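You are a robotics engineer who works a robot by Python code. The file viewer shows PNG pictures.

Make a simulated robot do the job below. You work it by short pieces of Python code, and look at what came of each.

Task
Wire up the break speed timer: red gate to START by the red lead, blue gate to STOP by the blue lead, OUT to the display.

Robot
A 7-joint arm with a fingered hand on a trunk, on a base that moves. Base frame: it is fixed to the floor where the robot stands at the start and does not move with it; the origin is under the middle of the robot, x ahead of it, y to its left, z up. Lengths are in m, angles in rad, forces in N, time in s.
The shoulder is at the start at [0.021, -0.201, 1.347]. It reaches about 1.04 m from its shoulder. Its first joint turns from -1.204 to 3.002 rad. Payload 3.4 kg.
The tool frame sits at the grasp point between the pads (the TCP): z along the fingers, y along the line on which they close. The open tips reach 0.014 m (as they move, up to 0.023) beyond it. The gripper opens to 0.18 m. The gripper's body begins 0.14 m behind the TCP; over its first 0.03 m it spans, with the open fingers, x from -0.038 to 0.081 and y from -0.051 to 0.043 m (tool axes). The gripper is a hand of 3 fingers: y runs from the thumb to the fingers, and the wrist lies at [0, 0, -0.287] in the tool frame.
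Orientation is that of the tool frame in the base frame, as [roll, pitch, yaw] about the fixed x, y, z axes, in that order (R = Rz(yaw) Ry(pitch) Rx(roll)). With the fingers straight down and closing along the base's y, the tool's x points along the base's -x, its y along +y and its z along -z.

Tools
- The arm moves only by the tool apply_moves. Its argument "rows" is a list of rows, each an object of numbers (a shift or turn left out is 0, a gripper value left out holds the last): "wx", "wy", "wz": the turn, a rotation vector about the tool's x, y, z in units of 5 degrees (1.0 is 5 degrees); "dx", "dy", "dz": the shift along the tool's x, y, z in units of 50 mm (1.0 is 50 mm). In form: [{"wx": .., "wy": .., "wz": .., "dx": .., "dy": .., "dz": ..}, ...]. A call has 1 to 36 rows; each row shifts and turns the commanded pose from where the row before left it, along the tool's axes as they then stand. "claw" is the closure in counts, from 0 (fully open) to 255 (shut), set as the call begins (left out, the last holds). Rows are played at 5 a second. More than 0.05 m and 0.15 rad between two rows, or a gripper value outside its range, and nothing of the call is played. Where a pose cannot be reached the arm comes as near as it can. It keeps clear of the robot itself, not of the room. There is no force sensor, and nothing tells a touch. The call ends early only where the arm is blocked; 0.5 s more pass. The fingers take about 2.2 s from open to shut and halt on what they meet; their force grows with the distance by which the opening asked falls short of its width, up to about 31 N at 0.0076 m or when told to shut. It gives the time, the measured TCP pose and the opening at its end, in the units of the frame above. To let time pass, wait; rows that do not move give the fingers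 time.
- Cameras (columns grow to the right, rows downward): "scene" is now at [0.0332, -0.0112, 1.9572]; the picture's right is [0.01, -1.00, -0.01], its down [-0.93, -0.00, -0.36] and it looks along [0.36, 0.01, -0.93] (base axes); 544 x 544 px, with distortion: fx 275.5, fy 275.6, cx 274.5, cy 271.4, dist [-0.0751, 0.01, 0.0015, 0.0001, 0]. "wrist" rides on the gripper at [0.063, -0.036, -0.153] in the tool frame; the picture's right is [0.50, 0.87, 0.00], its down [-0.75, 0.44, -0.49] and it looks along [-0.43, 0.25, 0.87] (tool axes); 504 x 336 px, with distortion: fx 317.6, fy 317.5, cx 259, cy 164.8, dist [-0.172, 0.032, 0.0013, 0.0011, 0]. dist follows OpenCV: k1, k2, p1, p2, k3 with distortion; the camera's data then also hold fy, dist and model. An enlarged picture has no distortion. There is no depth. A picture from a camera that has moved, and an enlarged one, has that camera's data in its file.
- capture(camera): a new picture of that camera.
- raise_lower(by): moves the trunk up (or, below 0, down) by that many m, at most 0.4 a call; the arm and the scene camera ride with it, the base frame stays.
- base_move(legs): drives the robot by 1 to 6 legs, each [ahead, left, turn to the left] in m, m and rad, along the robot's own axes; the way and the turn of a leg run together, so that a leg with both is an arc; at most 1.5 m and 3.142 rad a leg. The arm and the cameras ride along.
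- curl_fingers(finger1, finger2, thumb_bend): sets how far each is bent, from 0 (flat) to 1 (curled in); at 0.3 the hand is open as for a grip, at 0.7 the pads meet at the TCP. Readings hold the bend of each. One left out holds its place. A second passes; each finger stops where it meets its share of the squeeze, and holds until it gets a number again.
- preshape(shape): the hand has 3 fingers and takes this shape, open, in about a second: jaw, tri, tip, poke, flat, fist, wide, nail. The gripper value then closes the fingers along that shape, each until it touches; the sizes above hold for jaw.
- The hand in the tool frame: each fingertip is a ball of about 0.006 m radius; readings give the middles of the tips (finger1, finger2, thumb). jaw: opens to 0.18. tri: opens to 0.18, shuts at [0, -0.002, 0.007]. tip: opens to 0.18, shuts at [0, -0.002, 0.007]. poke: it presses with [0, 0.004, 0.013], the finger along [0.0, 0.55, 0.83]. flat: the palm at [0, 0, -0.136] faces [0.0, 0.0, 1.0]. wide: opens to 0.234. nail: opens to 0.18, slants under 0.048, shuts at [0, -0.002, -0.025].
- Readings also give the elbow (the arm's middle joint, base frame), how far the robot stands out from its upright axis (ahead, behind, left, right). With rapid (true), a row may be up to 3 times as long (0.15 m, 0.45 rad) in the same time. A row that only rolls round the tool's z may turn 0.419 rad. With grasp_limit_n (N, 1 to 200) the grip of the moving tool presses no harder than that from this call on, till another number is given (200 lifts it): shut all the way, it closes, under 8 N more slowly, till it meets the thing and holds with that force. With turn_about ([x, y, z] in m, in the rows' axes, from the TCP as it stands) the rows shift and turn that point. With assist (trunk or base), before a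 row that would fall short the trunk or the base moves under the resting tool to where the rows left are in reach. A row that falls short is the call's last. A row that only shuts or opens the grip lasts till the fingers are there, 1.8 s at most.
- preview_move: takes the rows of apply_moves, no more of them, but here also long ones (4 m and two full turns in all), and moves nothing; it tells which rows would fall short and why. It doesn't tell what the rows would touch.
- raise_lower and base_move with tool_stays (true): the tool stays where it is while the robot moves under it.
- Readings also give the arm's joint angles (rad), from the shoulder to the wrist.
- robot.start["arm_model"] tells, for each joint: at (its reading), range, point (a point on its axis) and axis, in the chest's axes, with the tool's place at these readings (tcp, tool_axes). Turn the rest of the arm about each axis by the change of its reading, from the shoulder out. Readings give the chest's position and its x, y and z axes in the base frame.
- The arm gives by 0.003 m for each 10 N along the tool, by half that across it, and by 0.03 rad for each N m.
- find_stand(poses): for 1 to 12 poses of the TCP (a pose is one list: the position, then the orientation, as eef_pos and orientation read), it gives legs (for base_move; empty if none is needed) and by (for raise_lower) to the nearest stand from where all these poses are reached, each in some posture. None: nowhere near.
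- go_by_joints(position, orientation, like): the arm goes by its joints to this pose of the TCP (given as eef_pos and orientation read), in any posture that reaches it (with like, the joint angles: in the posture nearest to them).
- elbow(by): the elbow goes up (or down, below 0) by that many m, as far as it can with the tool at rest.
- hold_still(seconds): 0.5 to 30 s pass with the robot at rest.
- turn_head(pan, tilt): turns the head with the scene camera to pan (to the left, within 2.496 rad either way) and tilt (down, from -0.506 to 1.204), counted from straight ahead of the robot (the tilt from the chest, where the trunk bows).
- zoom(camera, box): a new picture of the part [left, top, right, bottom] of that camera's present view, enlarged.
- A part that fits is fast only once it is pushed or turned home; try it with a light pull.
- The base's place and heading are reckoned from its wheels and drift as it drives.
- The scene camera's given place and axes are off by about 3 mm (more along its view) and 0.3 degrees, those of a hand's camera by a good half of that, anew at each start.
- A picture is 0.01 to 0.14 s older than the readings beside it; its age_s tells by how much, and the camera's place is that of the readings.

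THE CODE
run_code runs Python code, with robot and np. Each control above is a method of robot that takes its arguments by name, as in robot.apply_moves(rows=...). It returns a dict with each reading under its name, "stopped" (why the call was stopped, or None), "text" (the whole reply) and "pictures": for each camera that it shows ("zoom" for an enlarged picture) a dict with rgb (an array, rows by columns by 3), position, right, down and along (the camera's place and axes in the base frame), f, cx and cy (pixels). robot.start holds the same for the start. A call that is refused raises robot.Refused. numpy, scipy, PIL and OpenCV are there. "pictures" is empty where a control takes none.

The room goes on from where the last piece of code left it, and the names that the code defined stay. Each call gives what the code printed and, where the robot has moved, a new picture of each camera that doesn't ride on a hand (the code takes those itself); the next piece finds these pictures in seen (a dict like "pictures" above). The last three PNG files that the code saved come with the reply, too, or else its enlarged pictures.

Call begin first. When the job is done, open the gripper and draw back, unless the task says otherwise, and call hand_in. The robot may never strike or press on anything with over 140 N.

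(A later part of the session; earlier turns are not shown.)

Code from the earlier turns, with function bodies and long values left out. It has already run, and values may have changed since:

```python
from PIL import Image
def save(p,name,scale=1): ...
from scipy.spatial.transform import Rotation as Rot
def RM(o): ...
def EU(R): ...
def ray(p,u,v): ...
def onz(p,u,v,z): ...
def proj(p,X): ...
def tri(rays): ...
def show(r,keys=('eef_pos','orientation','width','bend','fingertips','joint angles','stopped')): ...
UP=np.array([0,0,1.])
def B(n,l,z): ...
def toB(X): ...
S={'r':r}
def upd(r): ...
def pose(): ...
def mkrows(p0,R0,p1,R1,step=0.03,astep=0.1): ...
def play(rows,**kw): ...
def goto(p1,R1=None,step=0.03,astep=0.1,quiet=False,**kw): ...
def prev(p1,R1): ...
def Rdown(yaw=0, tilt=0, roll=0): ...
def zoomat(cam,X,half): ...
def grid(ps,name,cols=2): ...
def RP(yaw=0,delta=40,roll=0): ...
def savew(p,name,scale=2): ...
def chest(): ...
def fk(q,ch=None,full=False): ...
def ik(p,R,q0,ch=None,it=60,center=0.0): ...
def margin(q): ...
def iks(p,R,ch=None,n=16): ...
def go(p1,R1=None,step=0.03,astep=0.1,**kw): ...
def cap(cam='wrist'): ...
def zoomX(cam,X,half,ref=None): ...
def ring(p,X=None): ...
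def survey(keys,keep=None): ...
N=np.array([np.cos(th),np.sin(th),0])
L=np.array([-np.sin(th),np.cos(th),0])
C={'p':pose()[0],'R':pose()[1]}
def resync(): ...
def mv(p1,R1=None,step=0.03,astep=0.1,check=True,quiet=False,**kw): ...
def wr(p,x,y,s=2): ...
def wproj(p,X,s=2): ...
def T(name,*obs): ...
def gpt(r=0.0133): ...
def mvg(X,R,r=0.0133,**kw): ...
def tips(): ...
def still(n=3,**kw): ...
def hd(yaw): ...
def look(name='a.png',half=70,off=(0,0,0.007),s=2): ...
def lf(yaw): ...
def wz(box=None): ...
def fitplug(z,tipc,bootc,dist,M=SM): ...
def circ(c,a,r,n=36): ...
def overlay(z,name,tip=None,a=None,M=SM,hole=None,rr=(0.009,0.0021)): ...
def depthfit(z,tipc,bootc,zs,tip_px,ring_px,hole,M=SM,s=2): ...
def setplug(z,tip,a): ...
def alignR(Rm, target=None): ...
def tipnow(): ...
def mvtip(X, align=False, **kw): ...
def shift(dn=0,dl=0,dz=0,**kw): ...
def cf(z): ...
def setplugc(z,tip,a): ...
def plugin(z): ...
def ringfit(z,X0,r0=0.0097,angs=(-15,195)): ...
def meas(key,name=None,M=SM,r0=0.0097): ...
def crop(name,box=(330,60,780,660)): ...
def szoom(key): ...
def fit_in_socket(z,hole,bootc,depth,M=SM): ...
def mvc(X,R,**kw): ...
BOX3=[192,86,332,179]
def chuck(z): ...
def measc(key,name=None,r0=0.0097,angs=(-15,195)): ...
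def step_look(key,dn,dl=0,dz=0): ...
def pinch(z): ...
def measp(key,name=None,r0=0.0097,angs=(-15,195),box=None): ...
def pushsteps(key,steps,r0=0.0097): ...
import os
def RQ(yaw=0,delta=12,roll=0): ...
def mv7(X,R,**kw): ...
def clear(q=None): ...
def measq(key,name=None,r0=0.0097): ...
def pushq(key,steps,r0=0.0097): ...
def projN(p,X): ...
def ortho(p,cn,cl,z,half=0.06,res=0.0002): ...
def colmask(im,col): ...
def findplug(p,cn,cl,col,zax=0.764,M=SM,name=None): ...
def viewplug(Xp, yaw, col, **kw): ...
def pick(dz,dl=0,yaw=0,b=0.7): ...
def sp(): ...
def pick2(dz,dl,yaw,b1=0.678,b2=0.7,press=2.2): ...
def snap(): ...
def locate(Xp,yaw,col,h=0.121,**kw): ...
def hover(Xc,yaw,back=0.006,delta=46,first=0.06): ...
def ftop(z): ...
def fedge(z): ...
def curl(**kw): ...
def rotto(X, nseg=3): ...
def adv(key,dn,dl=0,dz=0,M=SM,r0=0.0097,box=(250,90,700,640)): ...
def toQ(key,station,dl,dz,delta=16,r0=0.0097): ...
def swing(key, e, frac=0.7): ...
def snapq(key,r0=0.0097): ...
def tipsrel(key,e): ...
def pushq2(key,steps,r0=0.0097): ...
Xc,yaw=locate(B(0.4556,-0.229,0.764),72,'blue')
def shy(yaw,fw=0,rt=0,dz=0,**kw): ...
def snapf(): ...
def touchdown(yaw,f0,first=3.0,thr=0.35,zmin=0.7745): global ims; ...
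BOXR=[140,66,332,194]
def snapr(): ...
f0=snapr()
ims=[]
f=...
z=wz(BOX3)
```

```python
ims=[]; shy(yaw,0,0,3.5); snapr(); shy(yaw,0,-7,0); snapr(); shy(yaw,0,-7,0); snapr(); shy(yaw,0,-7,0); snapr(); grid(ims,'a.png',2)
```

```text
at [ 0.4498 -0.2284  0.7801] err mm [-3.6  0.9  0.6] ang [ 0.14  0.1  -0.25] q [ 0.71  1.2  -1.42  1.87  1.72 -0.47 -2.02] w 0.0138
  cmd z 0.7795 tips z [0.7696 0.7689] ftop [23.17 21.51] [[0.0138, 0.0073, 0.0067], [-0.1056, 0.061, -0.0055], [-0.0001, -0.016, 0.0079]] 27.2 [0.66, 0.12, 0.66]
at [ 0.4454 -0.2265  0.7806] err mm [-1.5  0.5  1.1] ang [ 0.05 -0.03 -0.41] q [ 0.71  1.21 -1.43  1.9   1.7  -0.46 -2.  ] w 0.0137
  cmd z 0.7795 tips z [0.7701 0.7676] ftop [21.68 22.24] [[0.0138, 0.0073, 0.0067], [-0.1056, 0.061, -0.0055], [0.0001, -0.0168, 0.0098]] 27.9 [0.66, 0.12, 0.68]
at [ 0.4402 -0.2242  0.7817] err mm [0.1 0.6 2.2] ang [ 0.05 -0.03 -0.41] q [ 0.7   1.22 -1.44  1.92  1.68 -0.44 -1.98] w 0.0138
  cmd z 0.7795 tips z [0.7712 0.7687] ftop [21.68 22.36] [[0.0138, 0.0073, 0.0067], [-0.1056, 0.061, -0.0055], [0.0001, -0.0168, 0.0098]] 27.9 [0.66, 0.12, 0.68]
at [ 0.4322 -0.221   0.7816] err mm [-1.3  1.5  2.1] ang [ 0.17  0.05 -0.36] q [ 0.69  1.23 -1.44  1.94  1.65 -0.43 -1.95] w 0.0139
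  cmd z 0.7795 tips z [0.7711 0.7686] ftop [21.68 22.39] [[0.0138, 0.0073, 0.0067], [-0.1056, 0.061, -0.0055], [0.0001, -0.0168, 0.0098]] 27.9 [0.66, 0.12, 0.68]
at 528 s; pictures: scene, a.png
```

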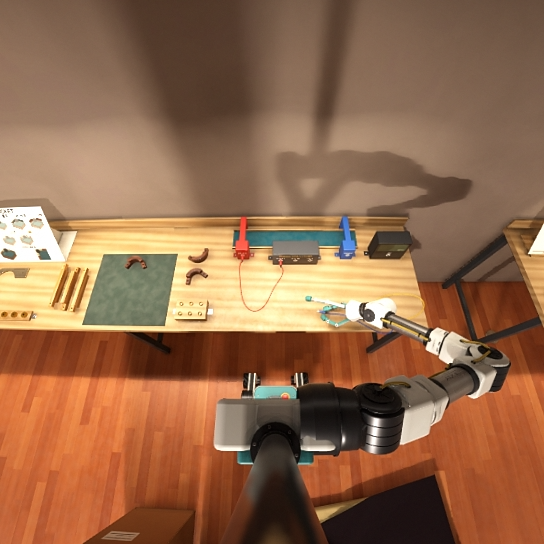

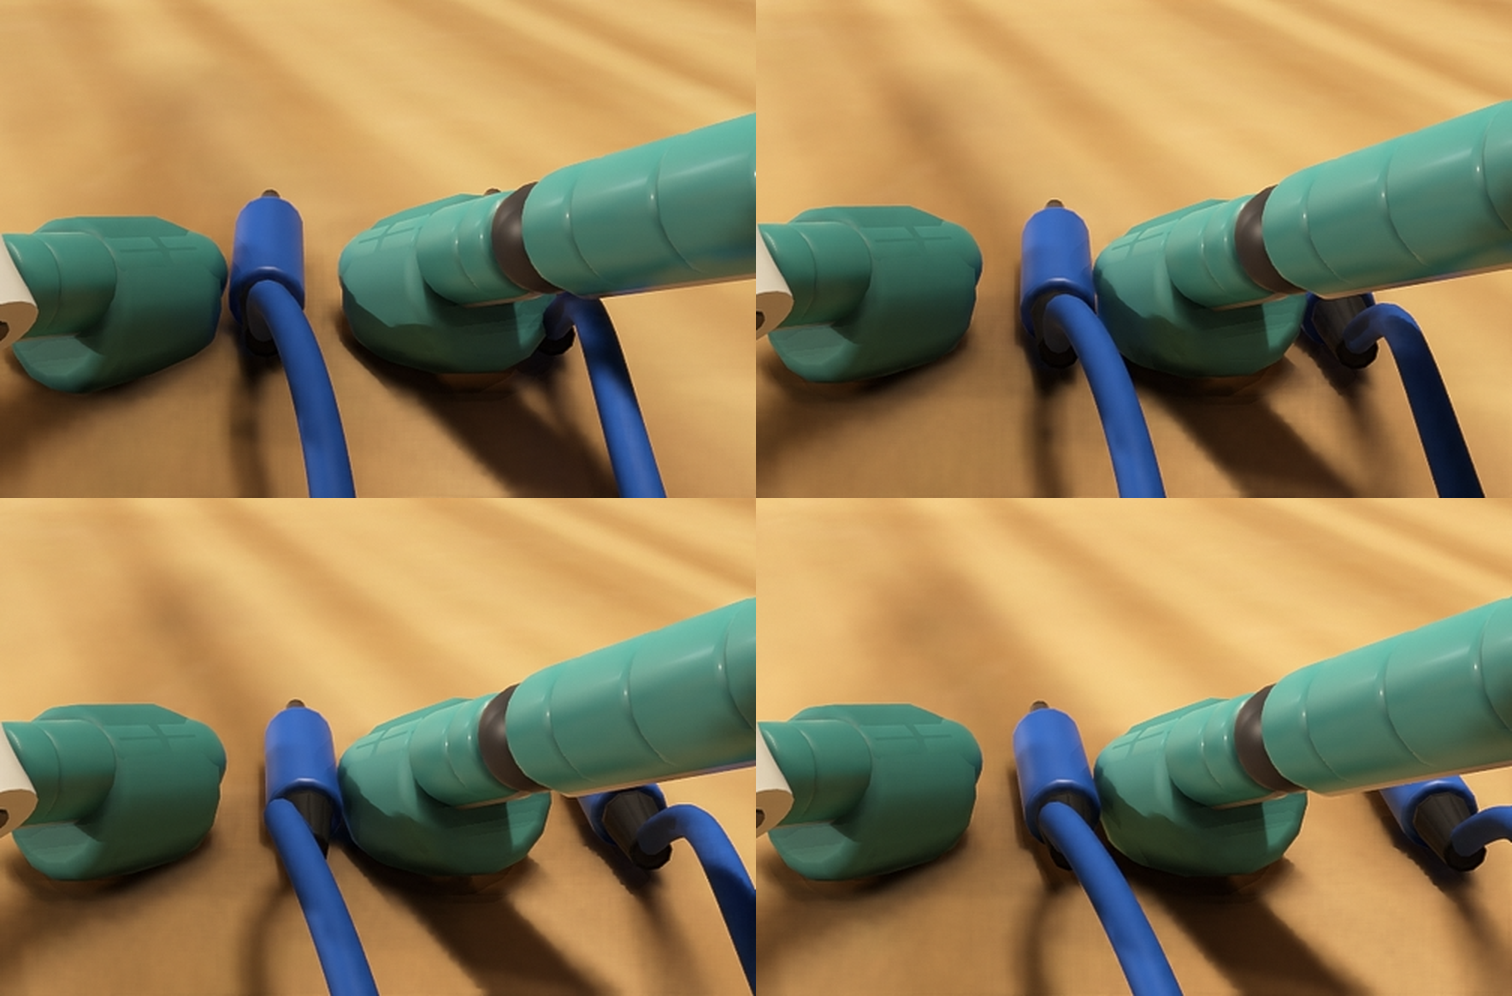

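```python
shy(yaw,0,1.5,12); shy(yaw,0,0,30,step=0.012); r=curl(finger1=0.622,thumb_bend=0.622); r=curl(finger1=0.662,thumb_bend=0.662); print(r['fingertips'])
Xc,yaw=locate(B(0.432,-0.215,0.764),76,'blue',h=0.11); print(toB(Xc),yaw)
G,R,z=hover(Xc,yaw,back=0.006,delta=48,first=0.05); f0=ftop(z); print(f0,clear())
```

```text
at [ 0.4318 -0.2221  0.7909] err mm [-3.2  0.9 -0.6] ang [ 0.17  0.39 -0.12] q [ 0.7   1.25 -1.44  1.96  1.64 -0.44 -1.94] w 0.014
at [ 0.4305 -0.2216  0.8215] err mm [-4.5  1.4  0. ] ang [ 0.17  0.39 -0.12] q [ 0.72  1.3  -1.42  2.03  1.61 -0.47 -1.87] w 0.014
[[0.013, 0.0083, 0.0073], [-0.1056, 0.061, -0.0055], [-0.0007, -0.0161, 0.0079]]
at [ 0.4379 -0.1786  0.8807] err mm [-2.5  3.  -0.3] ang [-0.11  0.18 -0.06] q [ 1.03  0.98 -1.49  2.21  1.11 -1.38 -1.12] w 0.0116
centre [ 0.4351 -0.2177] yaw 76.7 len 0.0271 wid 0.0106
[ 0.4351 -0.2177  0.764 ] 76.73954721942343
at [ 0.433  -0.2221  0.8275] err mm [-2.3  2.5 -0.2] ang [ 0.27  0.08 -0.03] q [ 0.76  1.28 -1.39  1.98  1.77 -0.58 -2.06] w 0.0116
at [ 0.4325 -0.2223  0.7998] err mm [-2.8  2.3  0.1] ang [0.31 0.26 0.19] q [ 0.76  1.24 -1.44  1.92  1.79 -0.55 -2.12] w 0.0116
at [ 0.4318 -0.2219  0.7888] err mm [-3.5  2.7  1.1] ang [0.31 0.26 0.19] q [ 0.75  1.22 -1.44  1.9   1.8  -0.54 -2.14] w 0.0116
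[[ 0.4183 -0.2192  0.7785]
 [ 0.4519 -0.1376  0.8744]
 [ 0.4456 -0.2255  0.7777]]
[21.6712 20.4309] {'block': array([ 0.366, -0.354,  1.045]), 'ax6': array([ 0.29, -0.75, -0.59]), 'wrist': array([ 0.386, -0.403,  1.005]), 'fore': array([ 0.218, -0.504,  1.162]), 'elbow': array([ 0.134, -0.55 ,  1.231])}
at 539 s; pictures: scene, b.png, a.png
```

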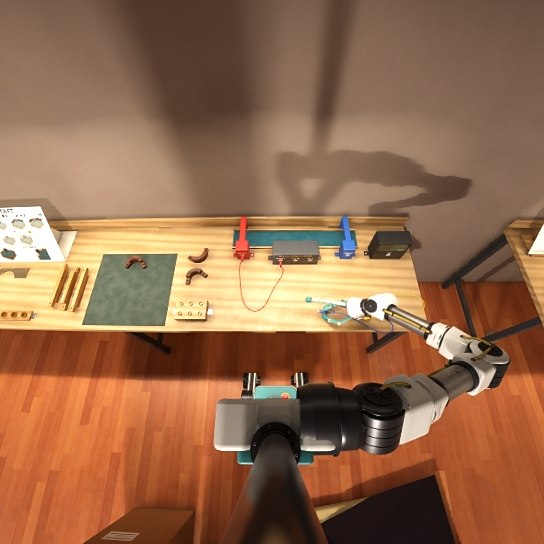

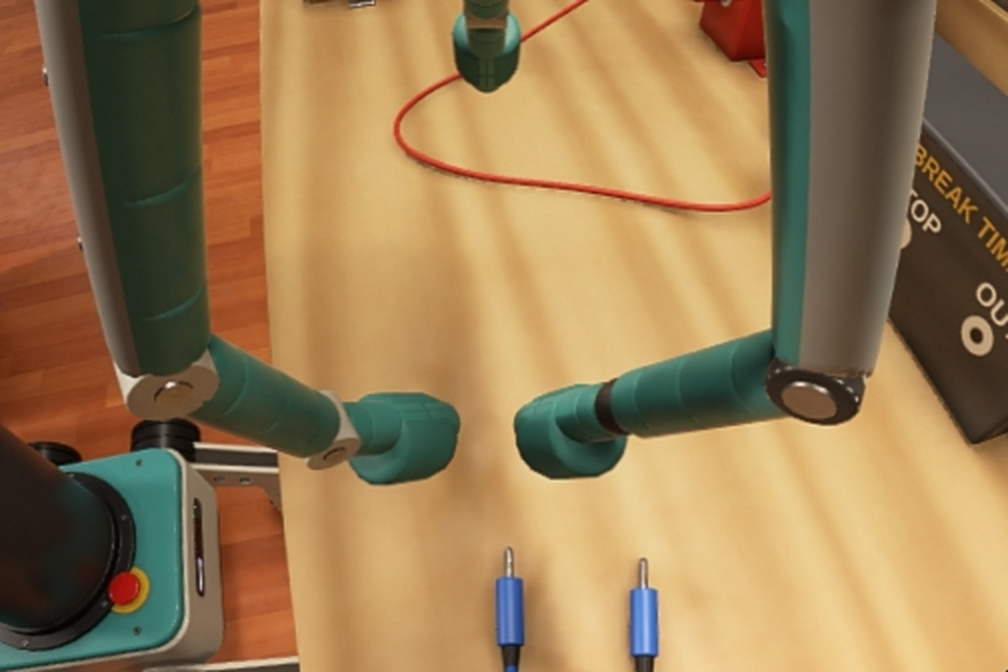

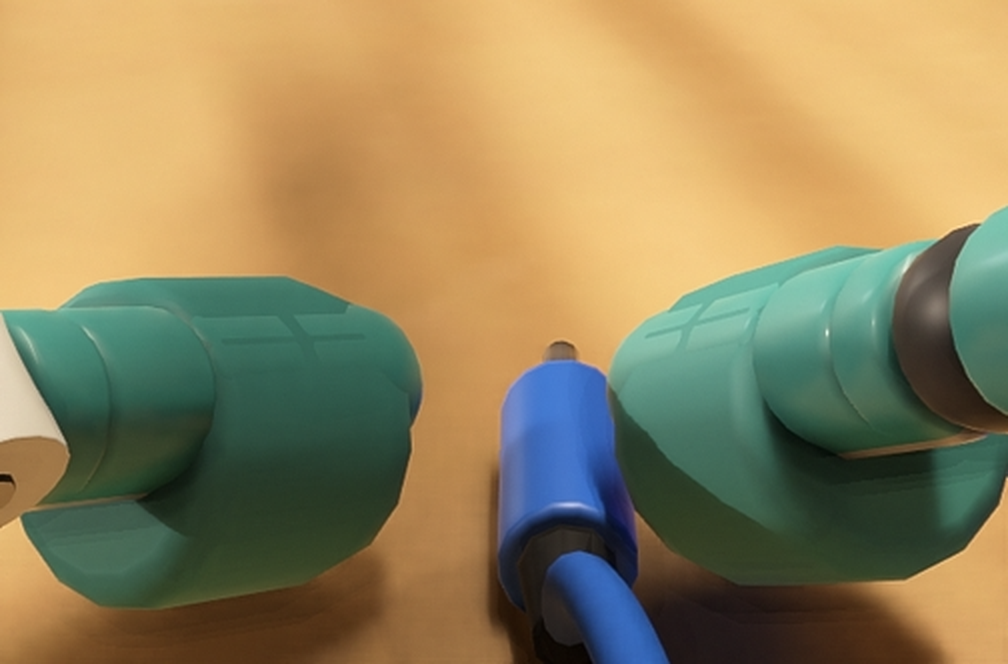

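```python
ims=[]
shy(yaw,0,3.9,0); upd(robot.hold_still(seconds=0.5)); f0=snapf()
shy(yaw,0,0,-5); snapf(); shy(yaw,0,0,-3); snapf(); shy(yaw,0,0,-1); f=snapf()
grid(ims,'a.png',len(ims))
```

```text
at [ 0.4361 -0.2241  0.7889] err mm [-3.   1.4  1.2] ang [ 0.13  0.11 -0.04] q [ 0.75  1.21 -1.44  1.88  1.81 -0.55 -2.15] w 0.0116
  cmd z 0.7877 tips z [0.7783 0.7775] ftop [21.67 20.43] [[0.013, 0.0083, 0.0073], [-0.1056, 0.061, -0.0055], [-0.0007, -0.0161, 0.0079]] 28.0 [0.66, 0.12, 0.66]
at [ 0.4353 -0.2233  0.7839] err mm [-3.8  2.2  1.2] ang [ 0.27  0.08 -0.03] q [ 0.74  1.21 -1.44  1.87  1.81 -0.54 -2.16] w 0.0116
  cmd z 0.7827 tips z [0.7738 0.773 ] ftop [21.67 20.43] [[0.013, 0.0083, 0.0073], [-0.1056, 0.061, -0.0055], [-0.0007, -0.0161, 0.0079]] 28.0 [0.66, 0.12, 0.66]
at [ 0.4348 -0.2237  0.7816] err mm [-4.3  1.8  1.9] ang [ 0.05  0.2  -0.04] q [ 0.74  1.2  -1.43  1.87  1.82 -0.54 -2.17] w 0.0116
  cmd z 0.7797 tips z [0.7715 0.7707] ftop [21.67 20.43] [[0.013, 0.0083, 0.0073], [-0.1056, 0.061, -0.0055], [-0.0007, -0.0161, 0.0079]] 28.0 [0.66, 0.12, 0.66]
at [ 0.4368 -0.2239  0.7798] err mm [-2.3  1.6  1.1] ang [ 0.05  0.2  -0.04] q [ 0.74  1.2  -1.43  1.86  1.82 -0.54 -2.17] w 0.0116
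  cmd z 0.7787 tips z [0.7697 0.7689] ftop [21.67 20.43] [[0.013, 0.0083, 0.0073], [-0.1056, 0.061, -0.0055], [-0.0007, -0.0161, 0.0079]] 28.0 [0.66, 0.12, 0.66]
at 542 s; pictures: scene, a.png
```

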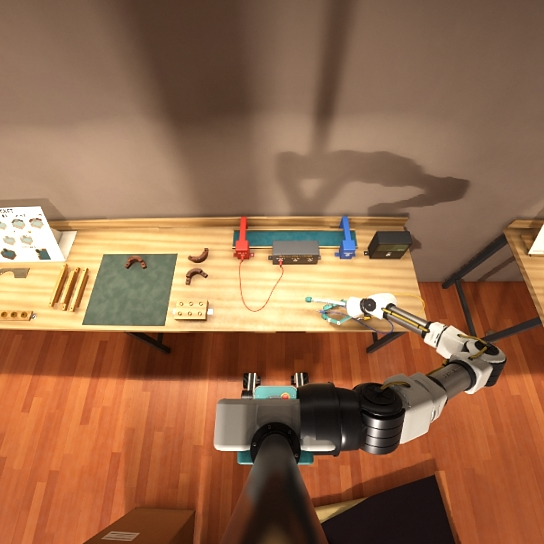

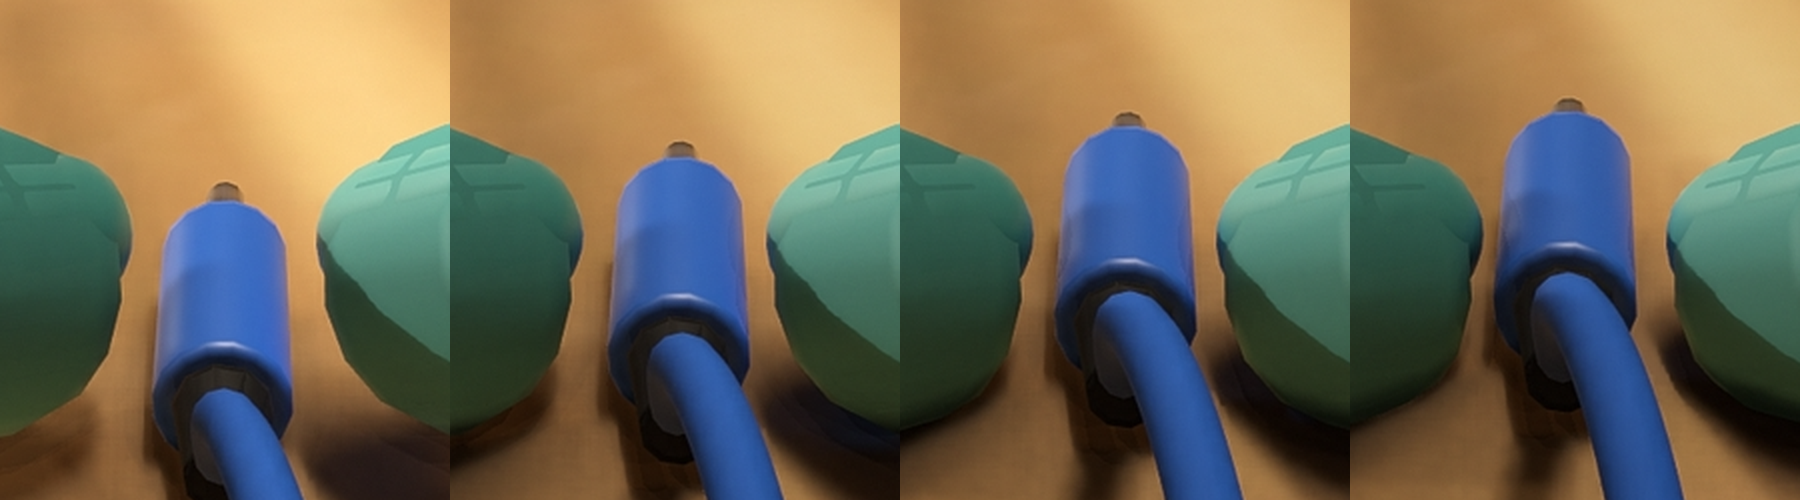

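```python
ims=[]
for i in range(5):
    shy(yaw,0,-0.3 if i==0 else 0,-0.7); f=snapf()
    if (np.abs(f-f0)>0.3).all(): break
grid(ims[-4:],'a.png',min(4,len(ims))); print(f-f0)
```

```text
at [ 0.4354 -0.2221  0.7798] err mm [-3.4  3.3  1.8] ang [ 0.05  0.2  -0.04] q [ 0.74  1.2  -1.43  1.86  1.82 -0.54 -2.17] w 0.0116
  cmd z 0.778 tips z [0.7697 0.7689] ftop [21.67 20.43] [[0.013, 0.0083, 0.0073], [-0.1056, 0.061, -0.0055], [-0.0007, -0.0161, 0.0079]] 28.0 [0.66, 0.12, 0.66]
at [ 0.4356 -0.2224  0.7796] err mm [-3.2  3.   2.3] ang [ 0.05  0.2  -0.04] q [ 0.74  1.2  -1.43  1.86  1.82 -0.54 -2.17] w 0.0115
  cmd z 0.7773 tips z [0.7695 0.769 ] ftop [21.67 20.27] [[0.013, 0.0083, 0.0073], [-0.1056, 0.061, -0.0055], [0.0001, -0.015, 0.0074]] 26.6 [0.66, 0.12, 0.66]
at [ 0.4357 -0.2226  0.778 ] err mm [-3.1  2.8  1.4] ang [ 0.05  0.2  -0.04] q [ 0.74  1.2  -1.43  1.86  1.82 -0.54 -2.17] w 0.0112
  cmd z 0.7766 tips z [0.7679 0.7688] ftop [21.67 19.83] [[0.013, 0.0083, 0.0073], [-0.1056, 0.061, -0.0055], [-0.0006, -0.0153, 0.0059]] 27.3 [0.66, 0.12, 0.65]
at [ 0.4366 -0.2241  0.7797] err mm [-2.2  1.3  3.8] ang [ 0.2  -0.05 -0.07] q [ 0.74  1.2  -1.43  1.86  1.82 -0.54 -2.17] w 0.0105
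  cmd z 0.7759 tips z [0.7695 0.7695] ftop [21.61 19.59] [[0.013, 0.0083, 0.0073], [-0.1056, 0.061, -0.0055], [0.0003, -0.0133, 0.0075]] 25.1 [0.66, 0.12, 0.68]
at [ 0.4356 -0.2239  0.7778] err mm [-3.2  1.5  2.6] ang [ 0.09  0.01 -0.16] q [ 0.74  1.2  -1.43  1.86  1.82 -0.54 -2.17] w 0.007
  cmd z 0.7752 tips z [0.7676 0.7687] ftop [21.21 18.99] [[0.013, 0.0083, 0.0073], [-0.1056, 0.061, -0.0055], [-0.0007, -0.0116, 0.0075]] 24.2 [0.66, 0.12, 0.69]
[-0.4601 -1.4424]
at 546 s; pictures: scene, a.png
```

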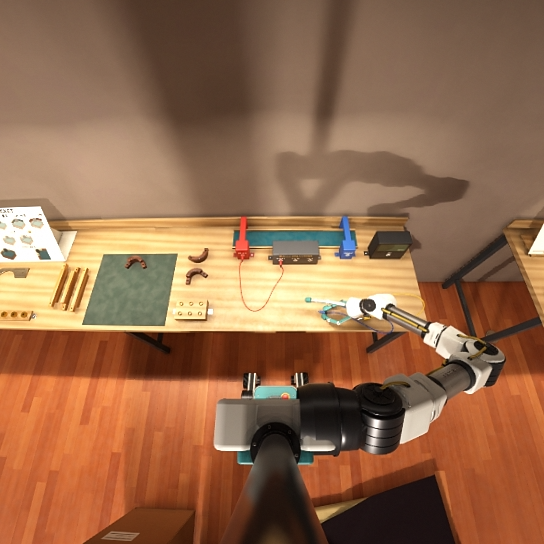

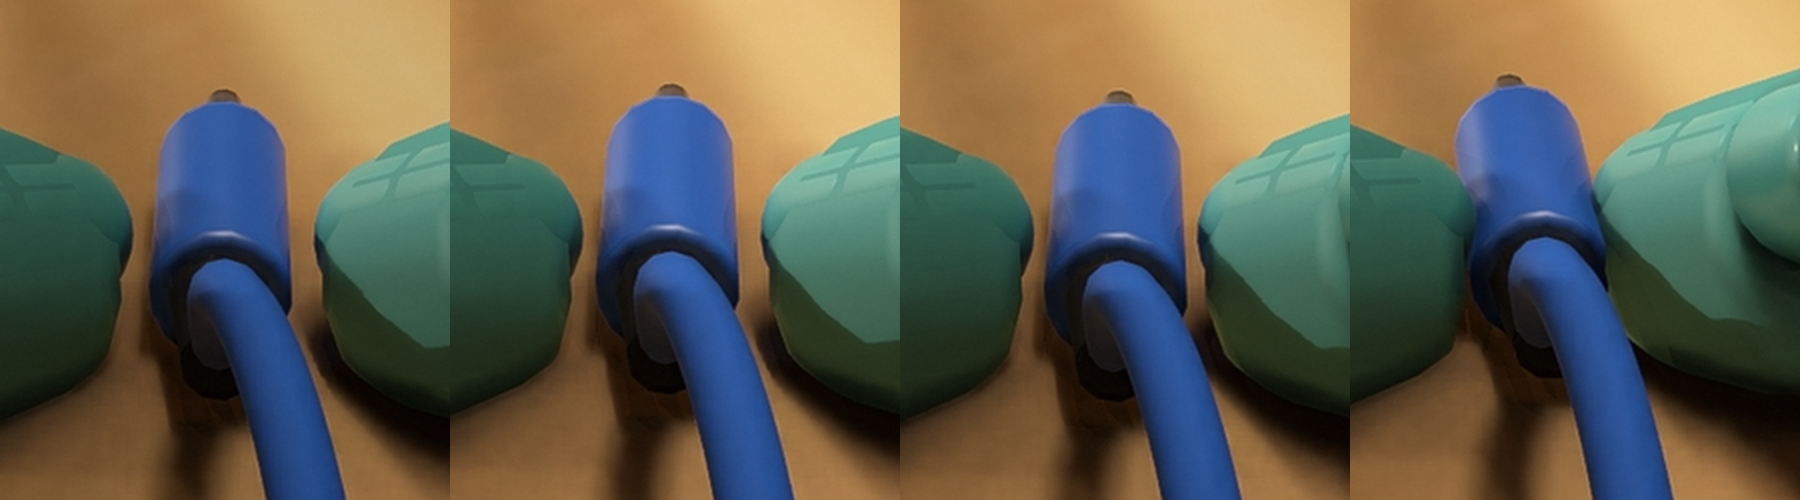

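```python
ims=[]
curl(finger1=0.692,thumb_bend=0.692); snapf()
shy(yaw,0,0,4,step=0.002); snapf(); shy(yaw,0,0,5,step=0.002); snapf(); upd(robot.hold_still(seconds=1.0)); snapf()
grid(ims,'a.png',4)
```

```text
cmd z 0.7752 tips z [0.7682 0.7687] ftop [17.18 17.62] [[0.0103, 0.0037, 0.0066], [-0.1056, 0.061, -0.0055], [-0.0007, -0.0116, 0.0075]] 18.9 [0.68, 0.12, 0.69]
at [ 0.436  -0.2229  0.7803] err mm [-2.8  2.5  1.1] ang [0.2  0.17 0.09] q [ 0.74  1.2  -1.43  1.86  1.82 -0.54 -2.16] w 0.0014
  cmd z 0.7792 tips z [0.7708 0.7709] ftop [20.63 17.05] [[0.0096, 0.0043, 0.0073], [-0.1056, 0.061, -0.0055], [-0.0004, -0.0092, 0.0088]] 16.9 [0.68, 0.12, 0.69]
at [ 0.4345 -0.2212  0.7842] err mm [-4.3  4.2  0. ] ang [0.2  0.17 0.09] q [ 0.74  1.21 -1.43  1.88  1.81 -0.54 -2.15] w 0.0009
  cmd z 0.7842 tips z [0.7756 0.7748] ftop [19.42 17.04] [[0.0082, 0.0038, 0.0069], [-0.1056, 0.061, -0.0055], [-0.0004, -0.0092, 0.0088]] 15.7 [0.69, 0.12, 0.69]
  cmd z 0.7842 tips z [0.7755 0.7747] ftop [19.41 16.99] [[0.0082, 0.0038, 0.0069], [-0.1056, 0.061, -0.0055], [-0.0004, -0.0092, 0.0088]] 15.7 [0.69, 0.12, 0.69]
at 552 s; pictures: scene, a.png
```

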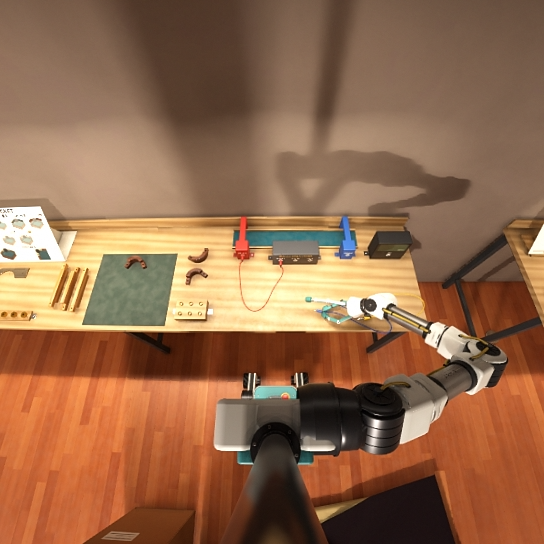

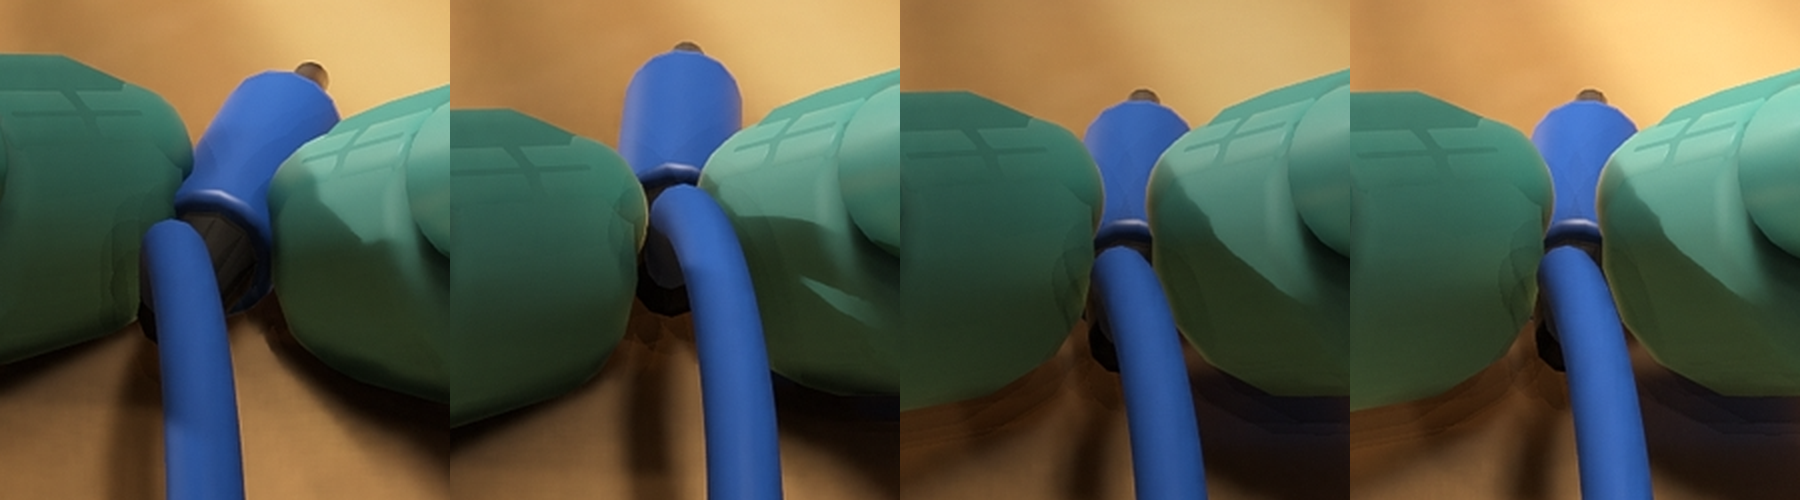

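```python
r=curl(finger1=0.622,thumb_bend=0.622); shy(yaw,0,0,12); shy(yaw,0,0,30,step=0.012); r=curl(finger1=0.662,finger2=0.02,thumb_bend=0.662); print(r['fingertips'])
Xc,yaw=locate(B(0.436,-0.215,0.764),76,'blue',h=0.11); print(toB(Xc),yaw)
G,R,z=hover(Xc,yaw,back=0.004,delta=65,first=0.05); f0=ftop(z); print(f0,clear())
```

```text
at [ 0.4358 -0.2222  0.7951] err mm [-3.   3.2 -1.1] ang [0.2  0.17 0.09] q [ 0.75  1.23 -1.42  1.91  1.79 -0.55 -2.13] w 0.0273
at [ 0.4368 -0.2231  0.8255] err mm [-2.   2.3 -0.7] ang [0.2  0.17 0.09] q [ 0.78  1.27 -1.4   1.97  1.78 -0.58 -2.07] w 0.0273
[[0.0125, 0.0078, 0.007], [-0.1168, 0.0681, -0.0135], [0.0009, -0.0152, 0.0074]]
at [ 0.4421 -0.1786  0.8803] err mm [-2.2  3.1 -0.7] ang [ 0.25  0.3  -0.2 ] q [ 1.06  0.98 -1.52  2.2   1.13 -1.36 -1.12] w 0.012
centre [ 0.4403 -0.2022] yaw 74.9 len 0.0272 wid 0.0106
[ 0.4403 -0.2022  0.764 ] 74.86112937694536
at [ 0.4383 -0.202   0.8264] err mm [-3.3  2.4 -0.8] ang [-0.08  0.06  0.21] q [ 0.87  1.18 -1.49  2.12  1.18 -0.83 -1.41] w 0.012
at [ 0.4402 -0.2025  0.7995] err mm [-1.4  1.9  0.3] ang [-0.01  0.13  0.31] q [ 0.83  1.14 -1.5   2.06  1.15 -0.78 -1.43] w 0.012
at [ 0.4385 -0.2017  0.7869] err mm [-3.1  2.7 -0.3] ang [-0.08  0.06  0.21] q [ 0.81  1.13 -1.51  2.04  1.13 -0.77 -1.43] w 0.012
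[[ 0.4254 -0.2018  0.7776]
 [ 0.4685 -0.0888  0.8561]
 [ 0.45   -0.2095  0.7767]]
[21.1567 20.0755] {'block': array([ 0.353, -0.273,  1.061]), 'ax6': array([ 0.81, -0.57, -0.15]), 'wrist': array([ 0.406, -0.311,  1.051]), 'fore': array([ 0.236, -0.464,  1.154]), 'elbow': array([ 0.163, -0.534,  1.214])}
at 562 s; pictures: scene, b.png, a.png
```

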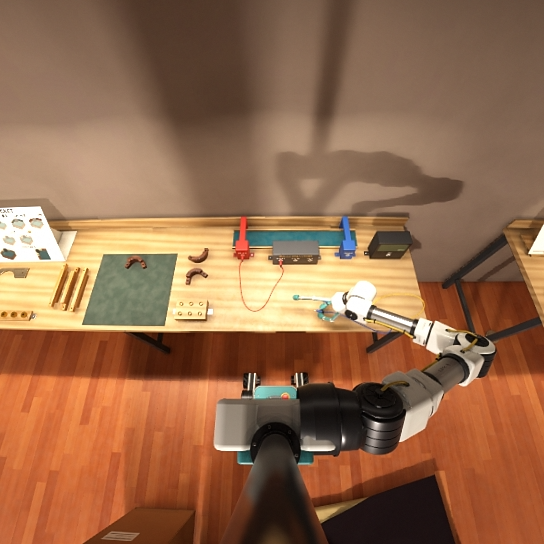

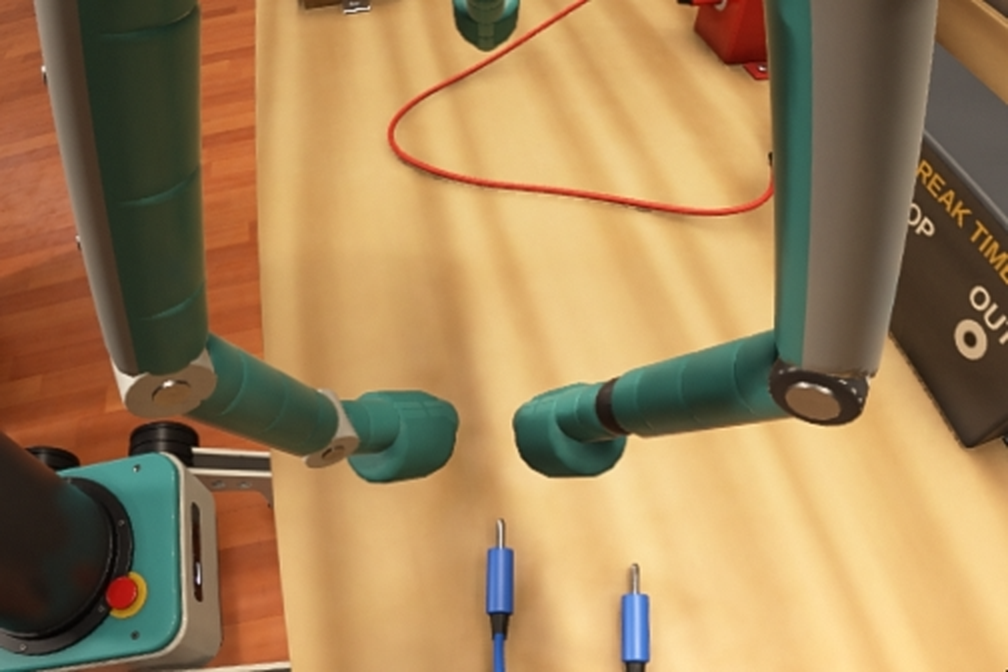

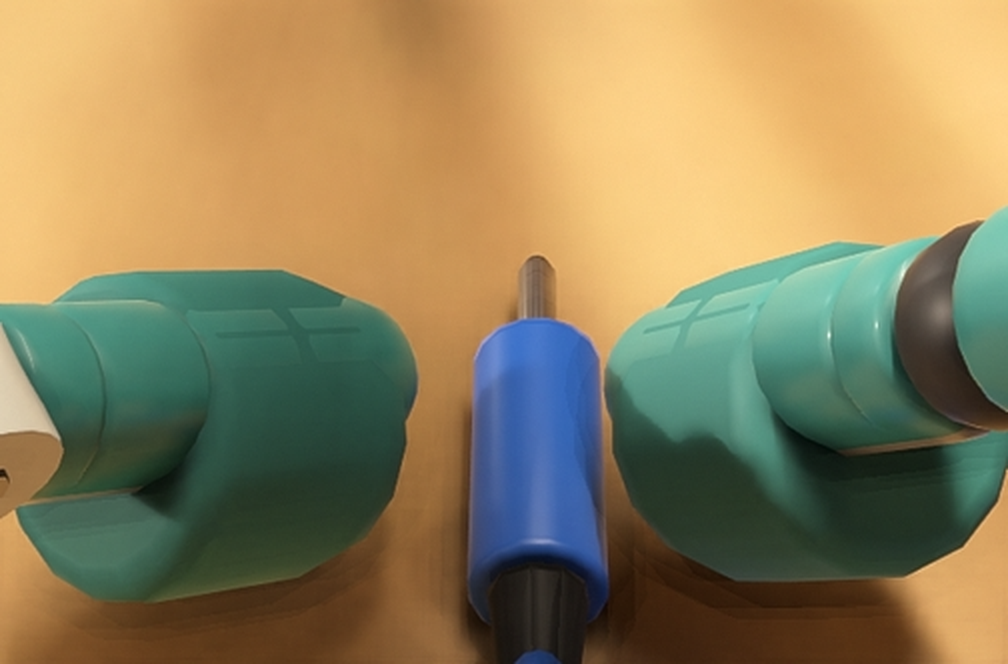

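```python
ims=[]
shy(yaw,0,2.0,0); upd(robot.hold_still(seconds=0.5)); f0=snapf()
shy(yaw,0,0,-5); snapf(); shy(yaw,0,0,-3); snapf(); shy(yaw,0,0,-1.5); f=snapf()
grid(ims,'a.png',len(ims))
```

```text
at [ 0.4422 -0.2025  0.7872] err mm [-1.3  2.4  0. ] ang [-0.08  0.06  0.21] q [ 0.81  1.13 -1.51  2.03  1.14 -0.77 -1.43] w 0.012
  cmd z 0.7872 tips z [0.778  0.7771] ftop [21.16 20.08] [[0.0125, 0.0078, 0.007], [-0.1168, 0.0681, -0.0135], [0.0009, -0.0152, 0.0074]] 25.8 [0.66, 0.02, 0.65]
at [ 0.4412 -0.2015  0.782 ] err mm [-2.3  3.5 -0.2] ang [-0.08  0.06  0.21] q [ 0.81  1.12 -1.51  2.02  1.13 -0.76 -1.44] w 0.012
  cmd z 0.7822 tips z [0.7727 0.7718] ftop [21.16 20.08] [[0.0125, 0.0078, 0.007], [-0.1168, 0.0681, -0.0135], [0.0009, -0.0152, 0.0074]] 25.8 [0.66, 0.02, 0.65]
at [ 0.4398 -0.2031  0.779 ] err mm [-3.7  1.9 -0.2] ang [-0.08  0.06  0.21] q [ 0.8   1.12 -1.51  2.01  1.13 -0.76 -1.44] w 0.012
  cmd z 0.7792 tips z [0.7697 0.7688] ftop [21.16 20.08] [[0.0125, 0.0078, 0.007], [-0.1168, 0.0681, -0.0135], [0.0009, -0.0152, 0.0074]] 25.8 [0.66, 0.02, 0.65]
at [ 0.4415 -0.2027  0.7781] err mm [-2.   2.2  0.4] ang [-0.08  0.06  0.21] q [ 0.8   1.12 -1.51  2.01  1.13 -0.76 -1.44] w 0.012
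  cmd z 0.7777 tips z [0.7688 0.7679] ftop [21.16 20.09] [[0.0125, 0.0078, 0.007], [-0.1168, 0.0681, -0.0135], [0.0009, -0.0152, 0.0074]] 25.8 [0.66, 0.02, 0.66]
at 565 s; pictures: scene, a.png
```

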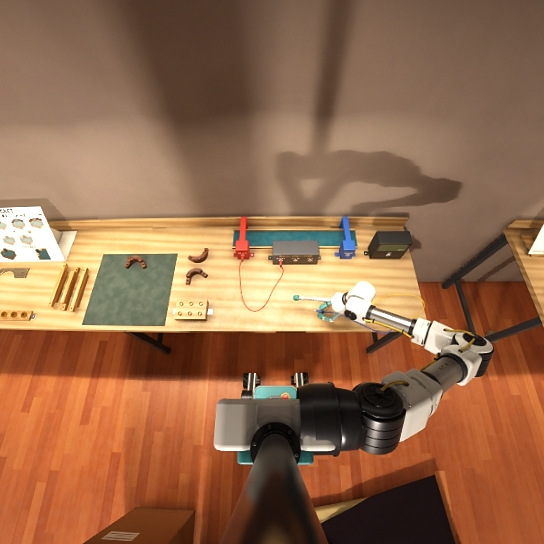

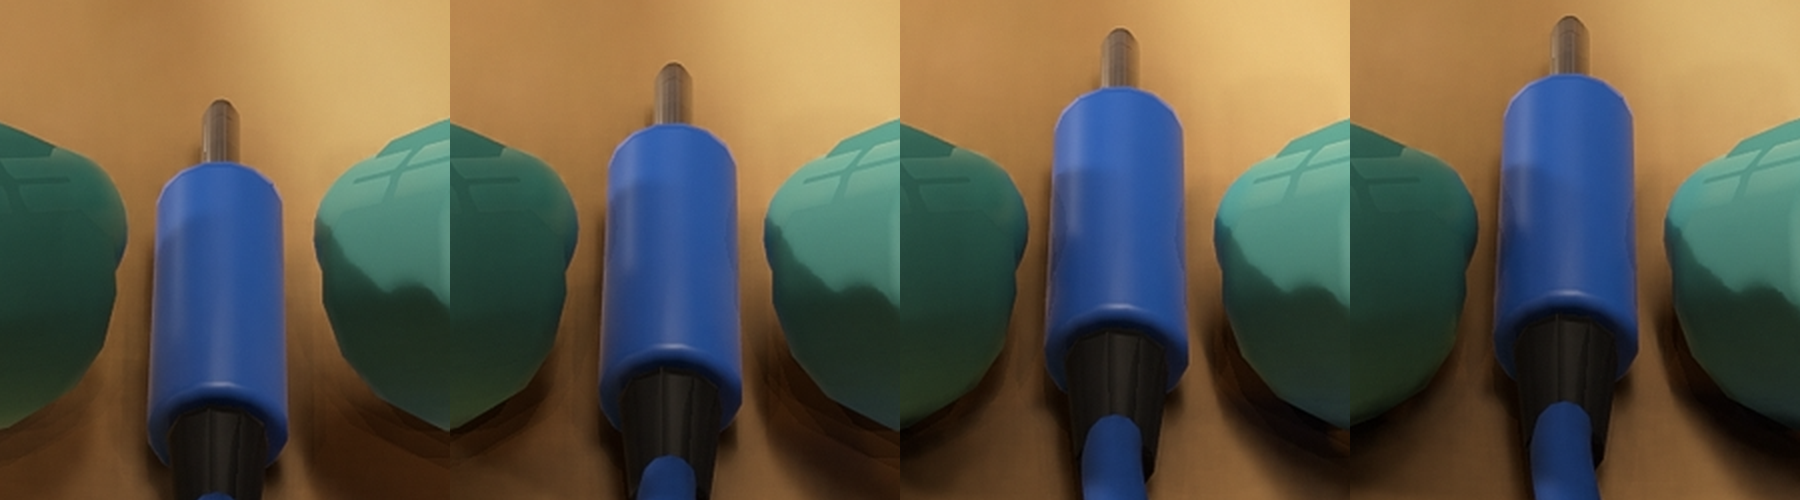

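```python
ims=[]
for i in range(5):
    shy(yaw,0,0,-0.7); f=snapf()
    if (np.abs(f-f0)>0.25).any(): break
grid(ims[-4:],'a.png',min(4,len(ims))); print(f-f0)
```

```text
at [ 0.4415 -0.2027  0.7781] err mm [-2.   2.2  1.1] ang [-0.08  0.06  0.21] q [ 0.8   1.12 -1.51  2.01  1.13 -0.76 -1.44] w 0.012
  cmd z 0.777 tips z [0.7688 0.7679] ftop [21.16 20.06] [[0.0125, 0.0078, 0.007], [-0.1168, 0.0681, -0.0135], [0.0009, -0.0152, 0.0074]] 25.8 [0.66, 0.02, 0.66]
at [ 0.4419 -0.2031  0.7783] err mm [-1.6  1.8  2. ] ang [-0.12 -0.06  0.22] q [ 0.8   1.12 -1.51  2.01  1.13 -0.76 -1.44] w 0.0113
  cmd z 0.7763 tips z [0.769  0.7678] ftop [21.16 19.62] [[0.0125, 0.0078, 0.007], [-0.1168, 0.0681, -0.0135], [-0.0001, -0.0152, 0.0081]] 26.2 [0.66, 0.02, 0.67]
[-0.0045 -0.4648]
at 567 s; pictures: scene, a.png
```

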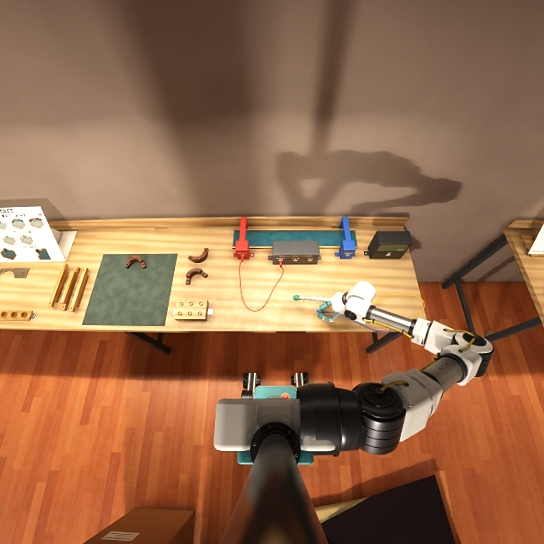

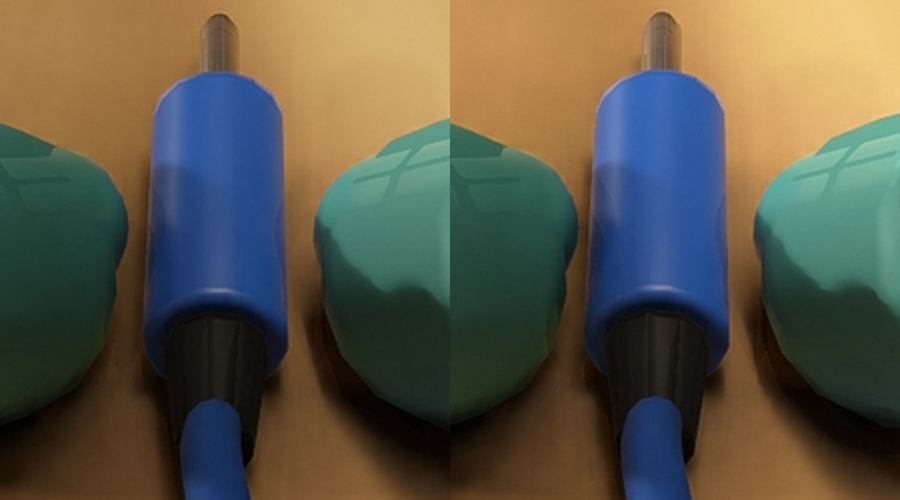

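```python
def rollabout(yaw,deg,pt_tool,dz=0):
    dR=Rot.from_rotvec(hd(yaw)*np.radians(deg)).as_matrix(); X=C['p']+C['R']@np.array(pt_tool); R1=dR@C['R']
    return mv(X-R1@np.array(pt_tool)+UP*dz/1000,R1,step=0.004,astep=0.02,check=False)
ims=[]
rollabout(yaw,-2.5,[0,-0.0153,0.007]); f=snapf()
grid(ims,'a.png',1); print(f-f0)
```

```text
at [ 0.44   -0.2027  0.7778] err mm [-3.1  2.1  2.1] ang [0.1  0.01 0.08] q [ 0.77  1.13 -1.51  2.04  1.04 -0.73 -1.4 ] w 0.0117
  cmd z 0.7757 tips z [0.768  0.7679] ftop [21.17 19.97] [[0.0125, 0.0078, 0.007], [-0.1168, 0.0681, -0.0135], [-0.0001, -0.0152, 0.0081]] 26.2 [0.66, 0.02, 0.67]
[ 0.0066 -0.1112]
at 568 s; pictures: scene, a.png
```

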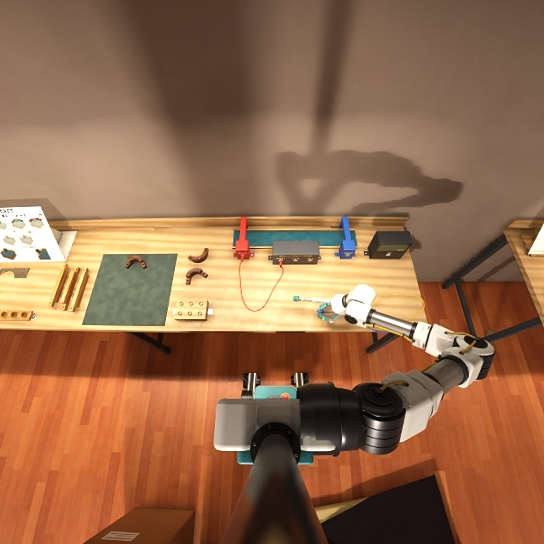

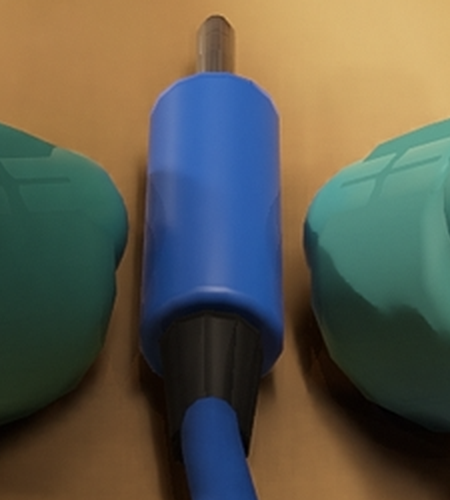

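```python
ims=[]
rollabout(yaw,-2.0,[0,-0.0153,0.007],-0.2); f=snapf()
grid(ims,'a.png',1); print(f-f0); savew(wz(BOXR),'b.png')
```

```text
at [ 0.441  -0.2014  0.7794] err mm [-1.8  3.3  4.4] ang [0.26 0.25 0.15] q [ 0.76  1.13 -1.51  2.05  0.98 -0.72 -1.36] w 0.012
  cmd z 0.775 tips z [0.7691 0.771 ] ftop [21.86 20.14] [[0.0124, 0.008, 0.0072], [-0.1168, 0.0681, -0.0135], [0.0, -0.0162, 0.0066]] 27.2 [0.66, 0.02, 0.65]
[0.6979 0.0573]
at 569 s; pictures: scene, a.png, b.png
```

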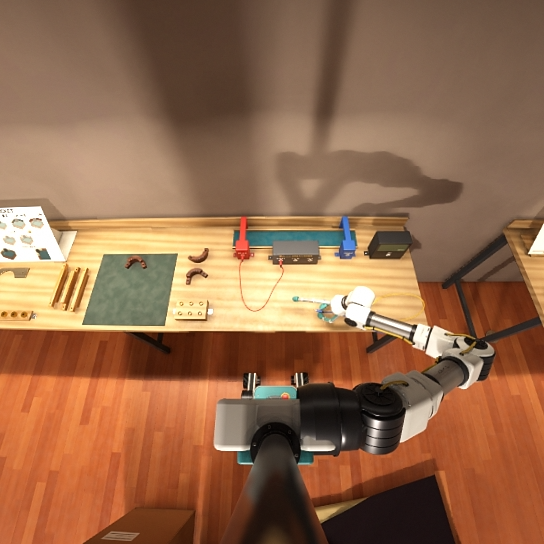

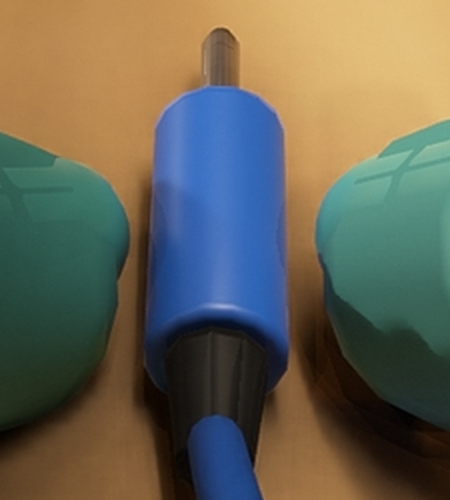

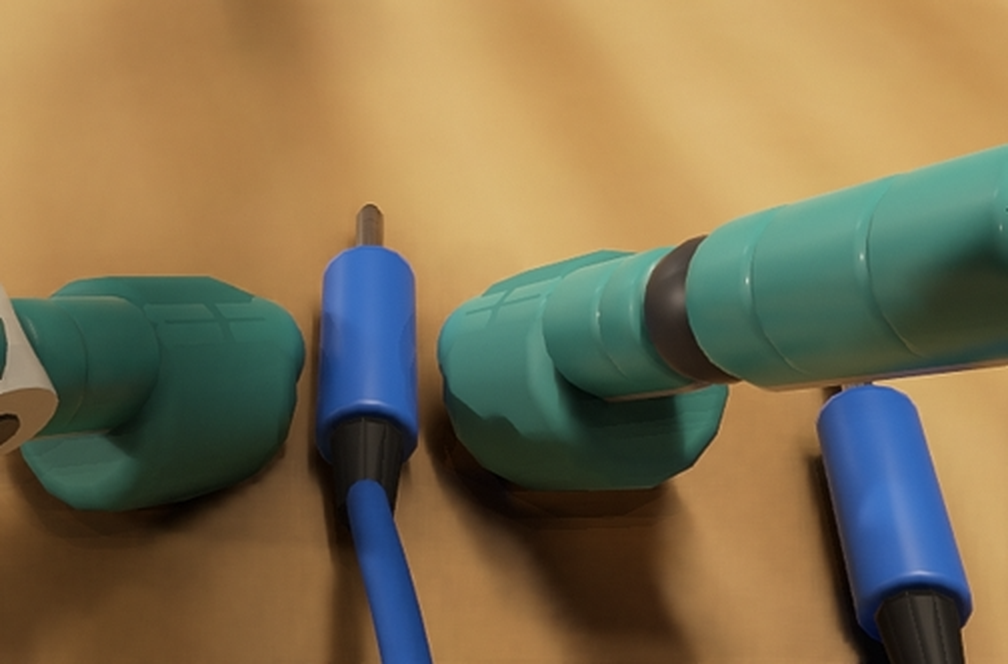

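```python
ims=[]
rollabout(yaw,3.2,[0,-0.0153,0.007],0.2); f=snapf()
curl(finger1=0.692,thumb_bend=0.692); snapf()
shy(yaw,0,0,4,step=0.002); snapf(); shy(yaw,0,0,4,step=0.002); snapf()
grid(ims,'a.png',4)
```

```text
at [ 0.4405 -0.2022  0.7789] err mm [-2.7  2.7  2.9] ang [0.4  0.05 0.08] q [ 0.79  1.12 -1.51  2.02  1.09 -0.74 -1.42] w 0.0123
  cmd z 0.776 tips z [0.7678 0.7697] ftop [22.49 20.11] [[0.014, 0.0084, 0.0082], [-0.1168, 0.0681, -0.0135], [0.0, -0.0162, 0.0066]] 28.3 [0.66, 0.02, 0.65]
  cmd z 0.776 tips z [0.7686 0.7768] ftop [27.3 20.6] [[0.0154, -0.0039, 0.0028], [-0.1168, 0.0681, -0.0135], [0.0002, 0.0046, 0.0019]] 17.4 [0.68, 0.02, 0.75]
at [ 0.441  -0.2022  0.7795] err mm [-2.3  2.7 -0.5] ang [ 0.05  0.11 -0.  ] q [ 0.79  1.13 -1.51  2.03  1.09 -0.74 -1.42] w 0.0
  cmd z 0.78 tips z [0.7692 0.7791] ftop [25.   23.23] [[0.0098, 0.0008, 0.0075], [-0.1168, 0.0681, -0.0135], [0.0003, 0.0042, 0.0012]] 11.9 [0.69, 0.02, 0.78]
at [ 0.4396 -0.2008  0.7838] err mm [-3.7  4.  -0.2] ang [ 0.05  0.11 -0.  ] q [ 0.79  1.13 -1.51  2.04  1.09 -0.75 -1.41] w 0.0
  cmd z 0.784 tips z [0.775  0.7755] ftop [19.14 17.62] [[0.0074, 0.004, 0.0075], [-0.1168, 0.0681, -0.0135], [-0.0003, -0.0076, 0.0077]] 13.9 [0.69, 0.02, 0.69]
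at 575 s; pictures: scene, a.png
```

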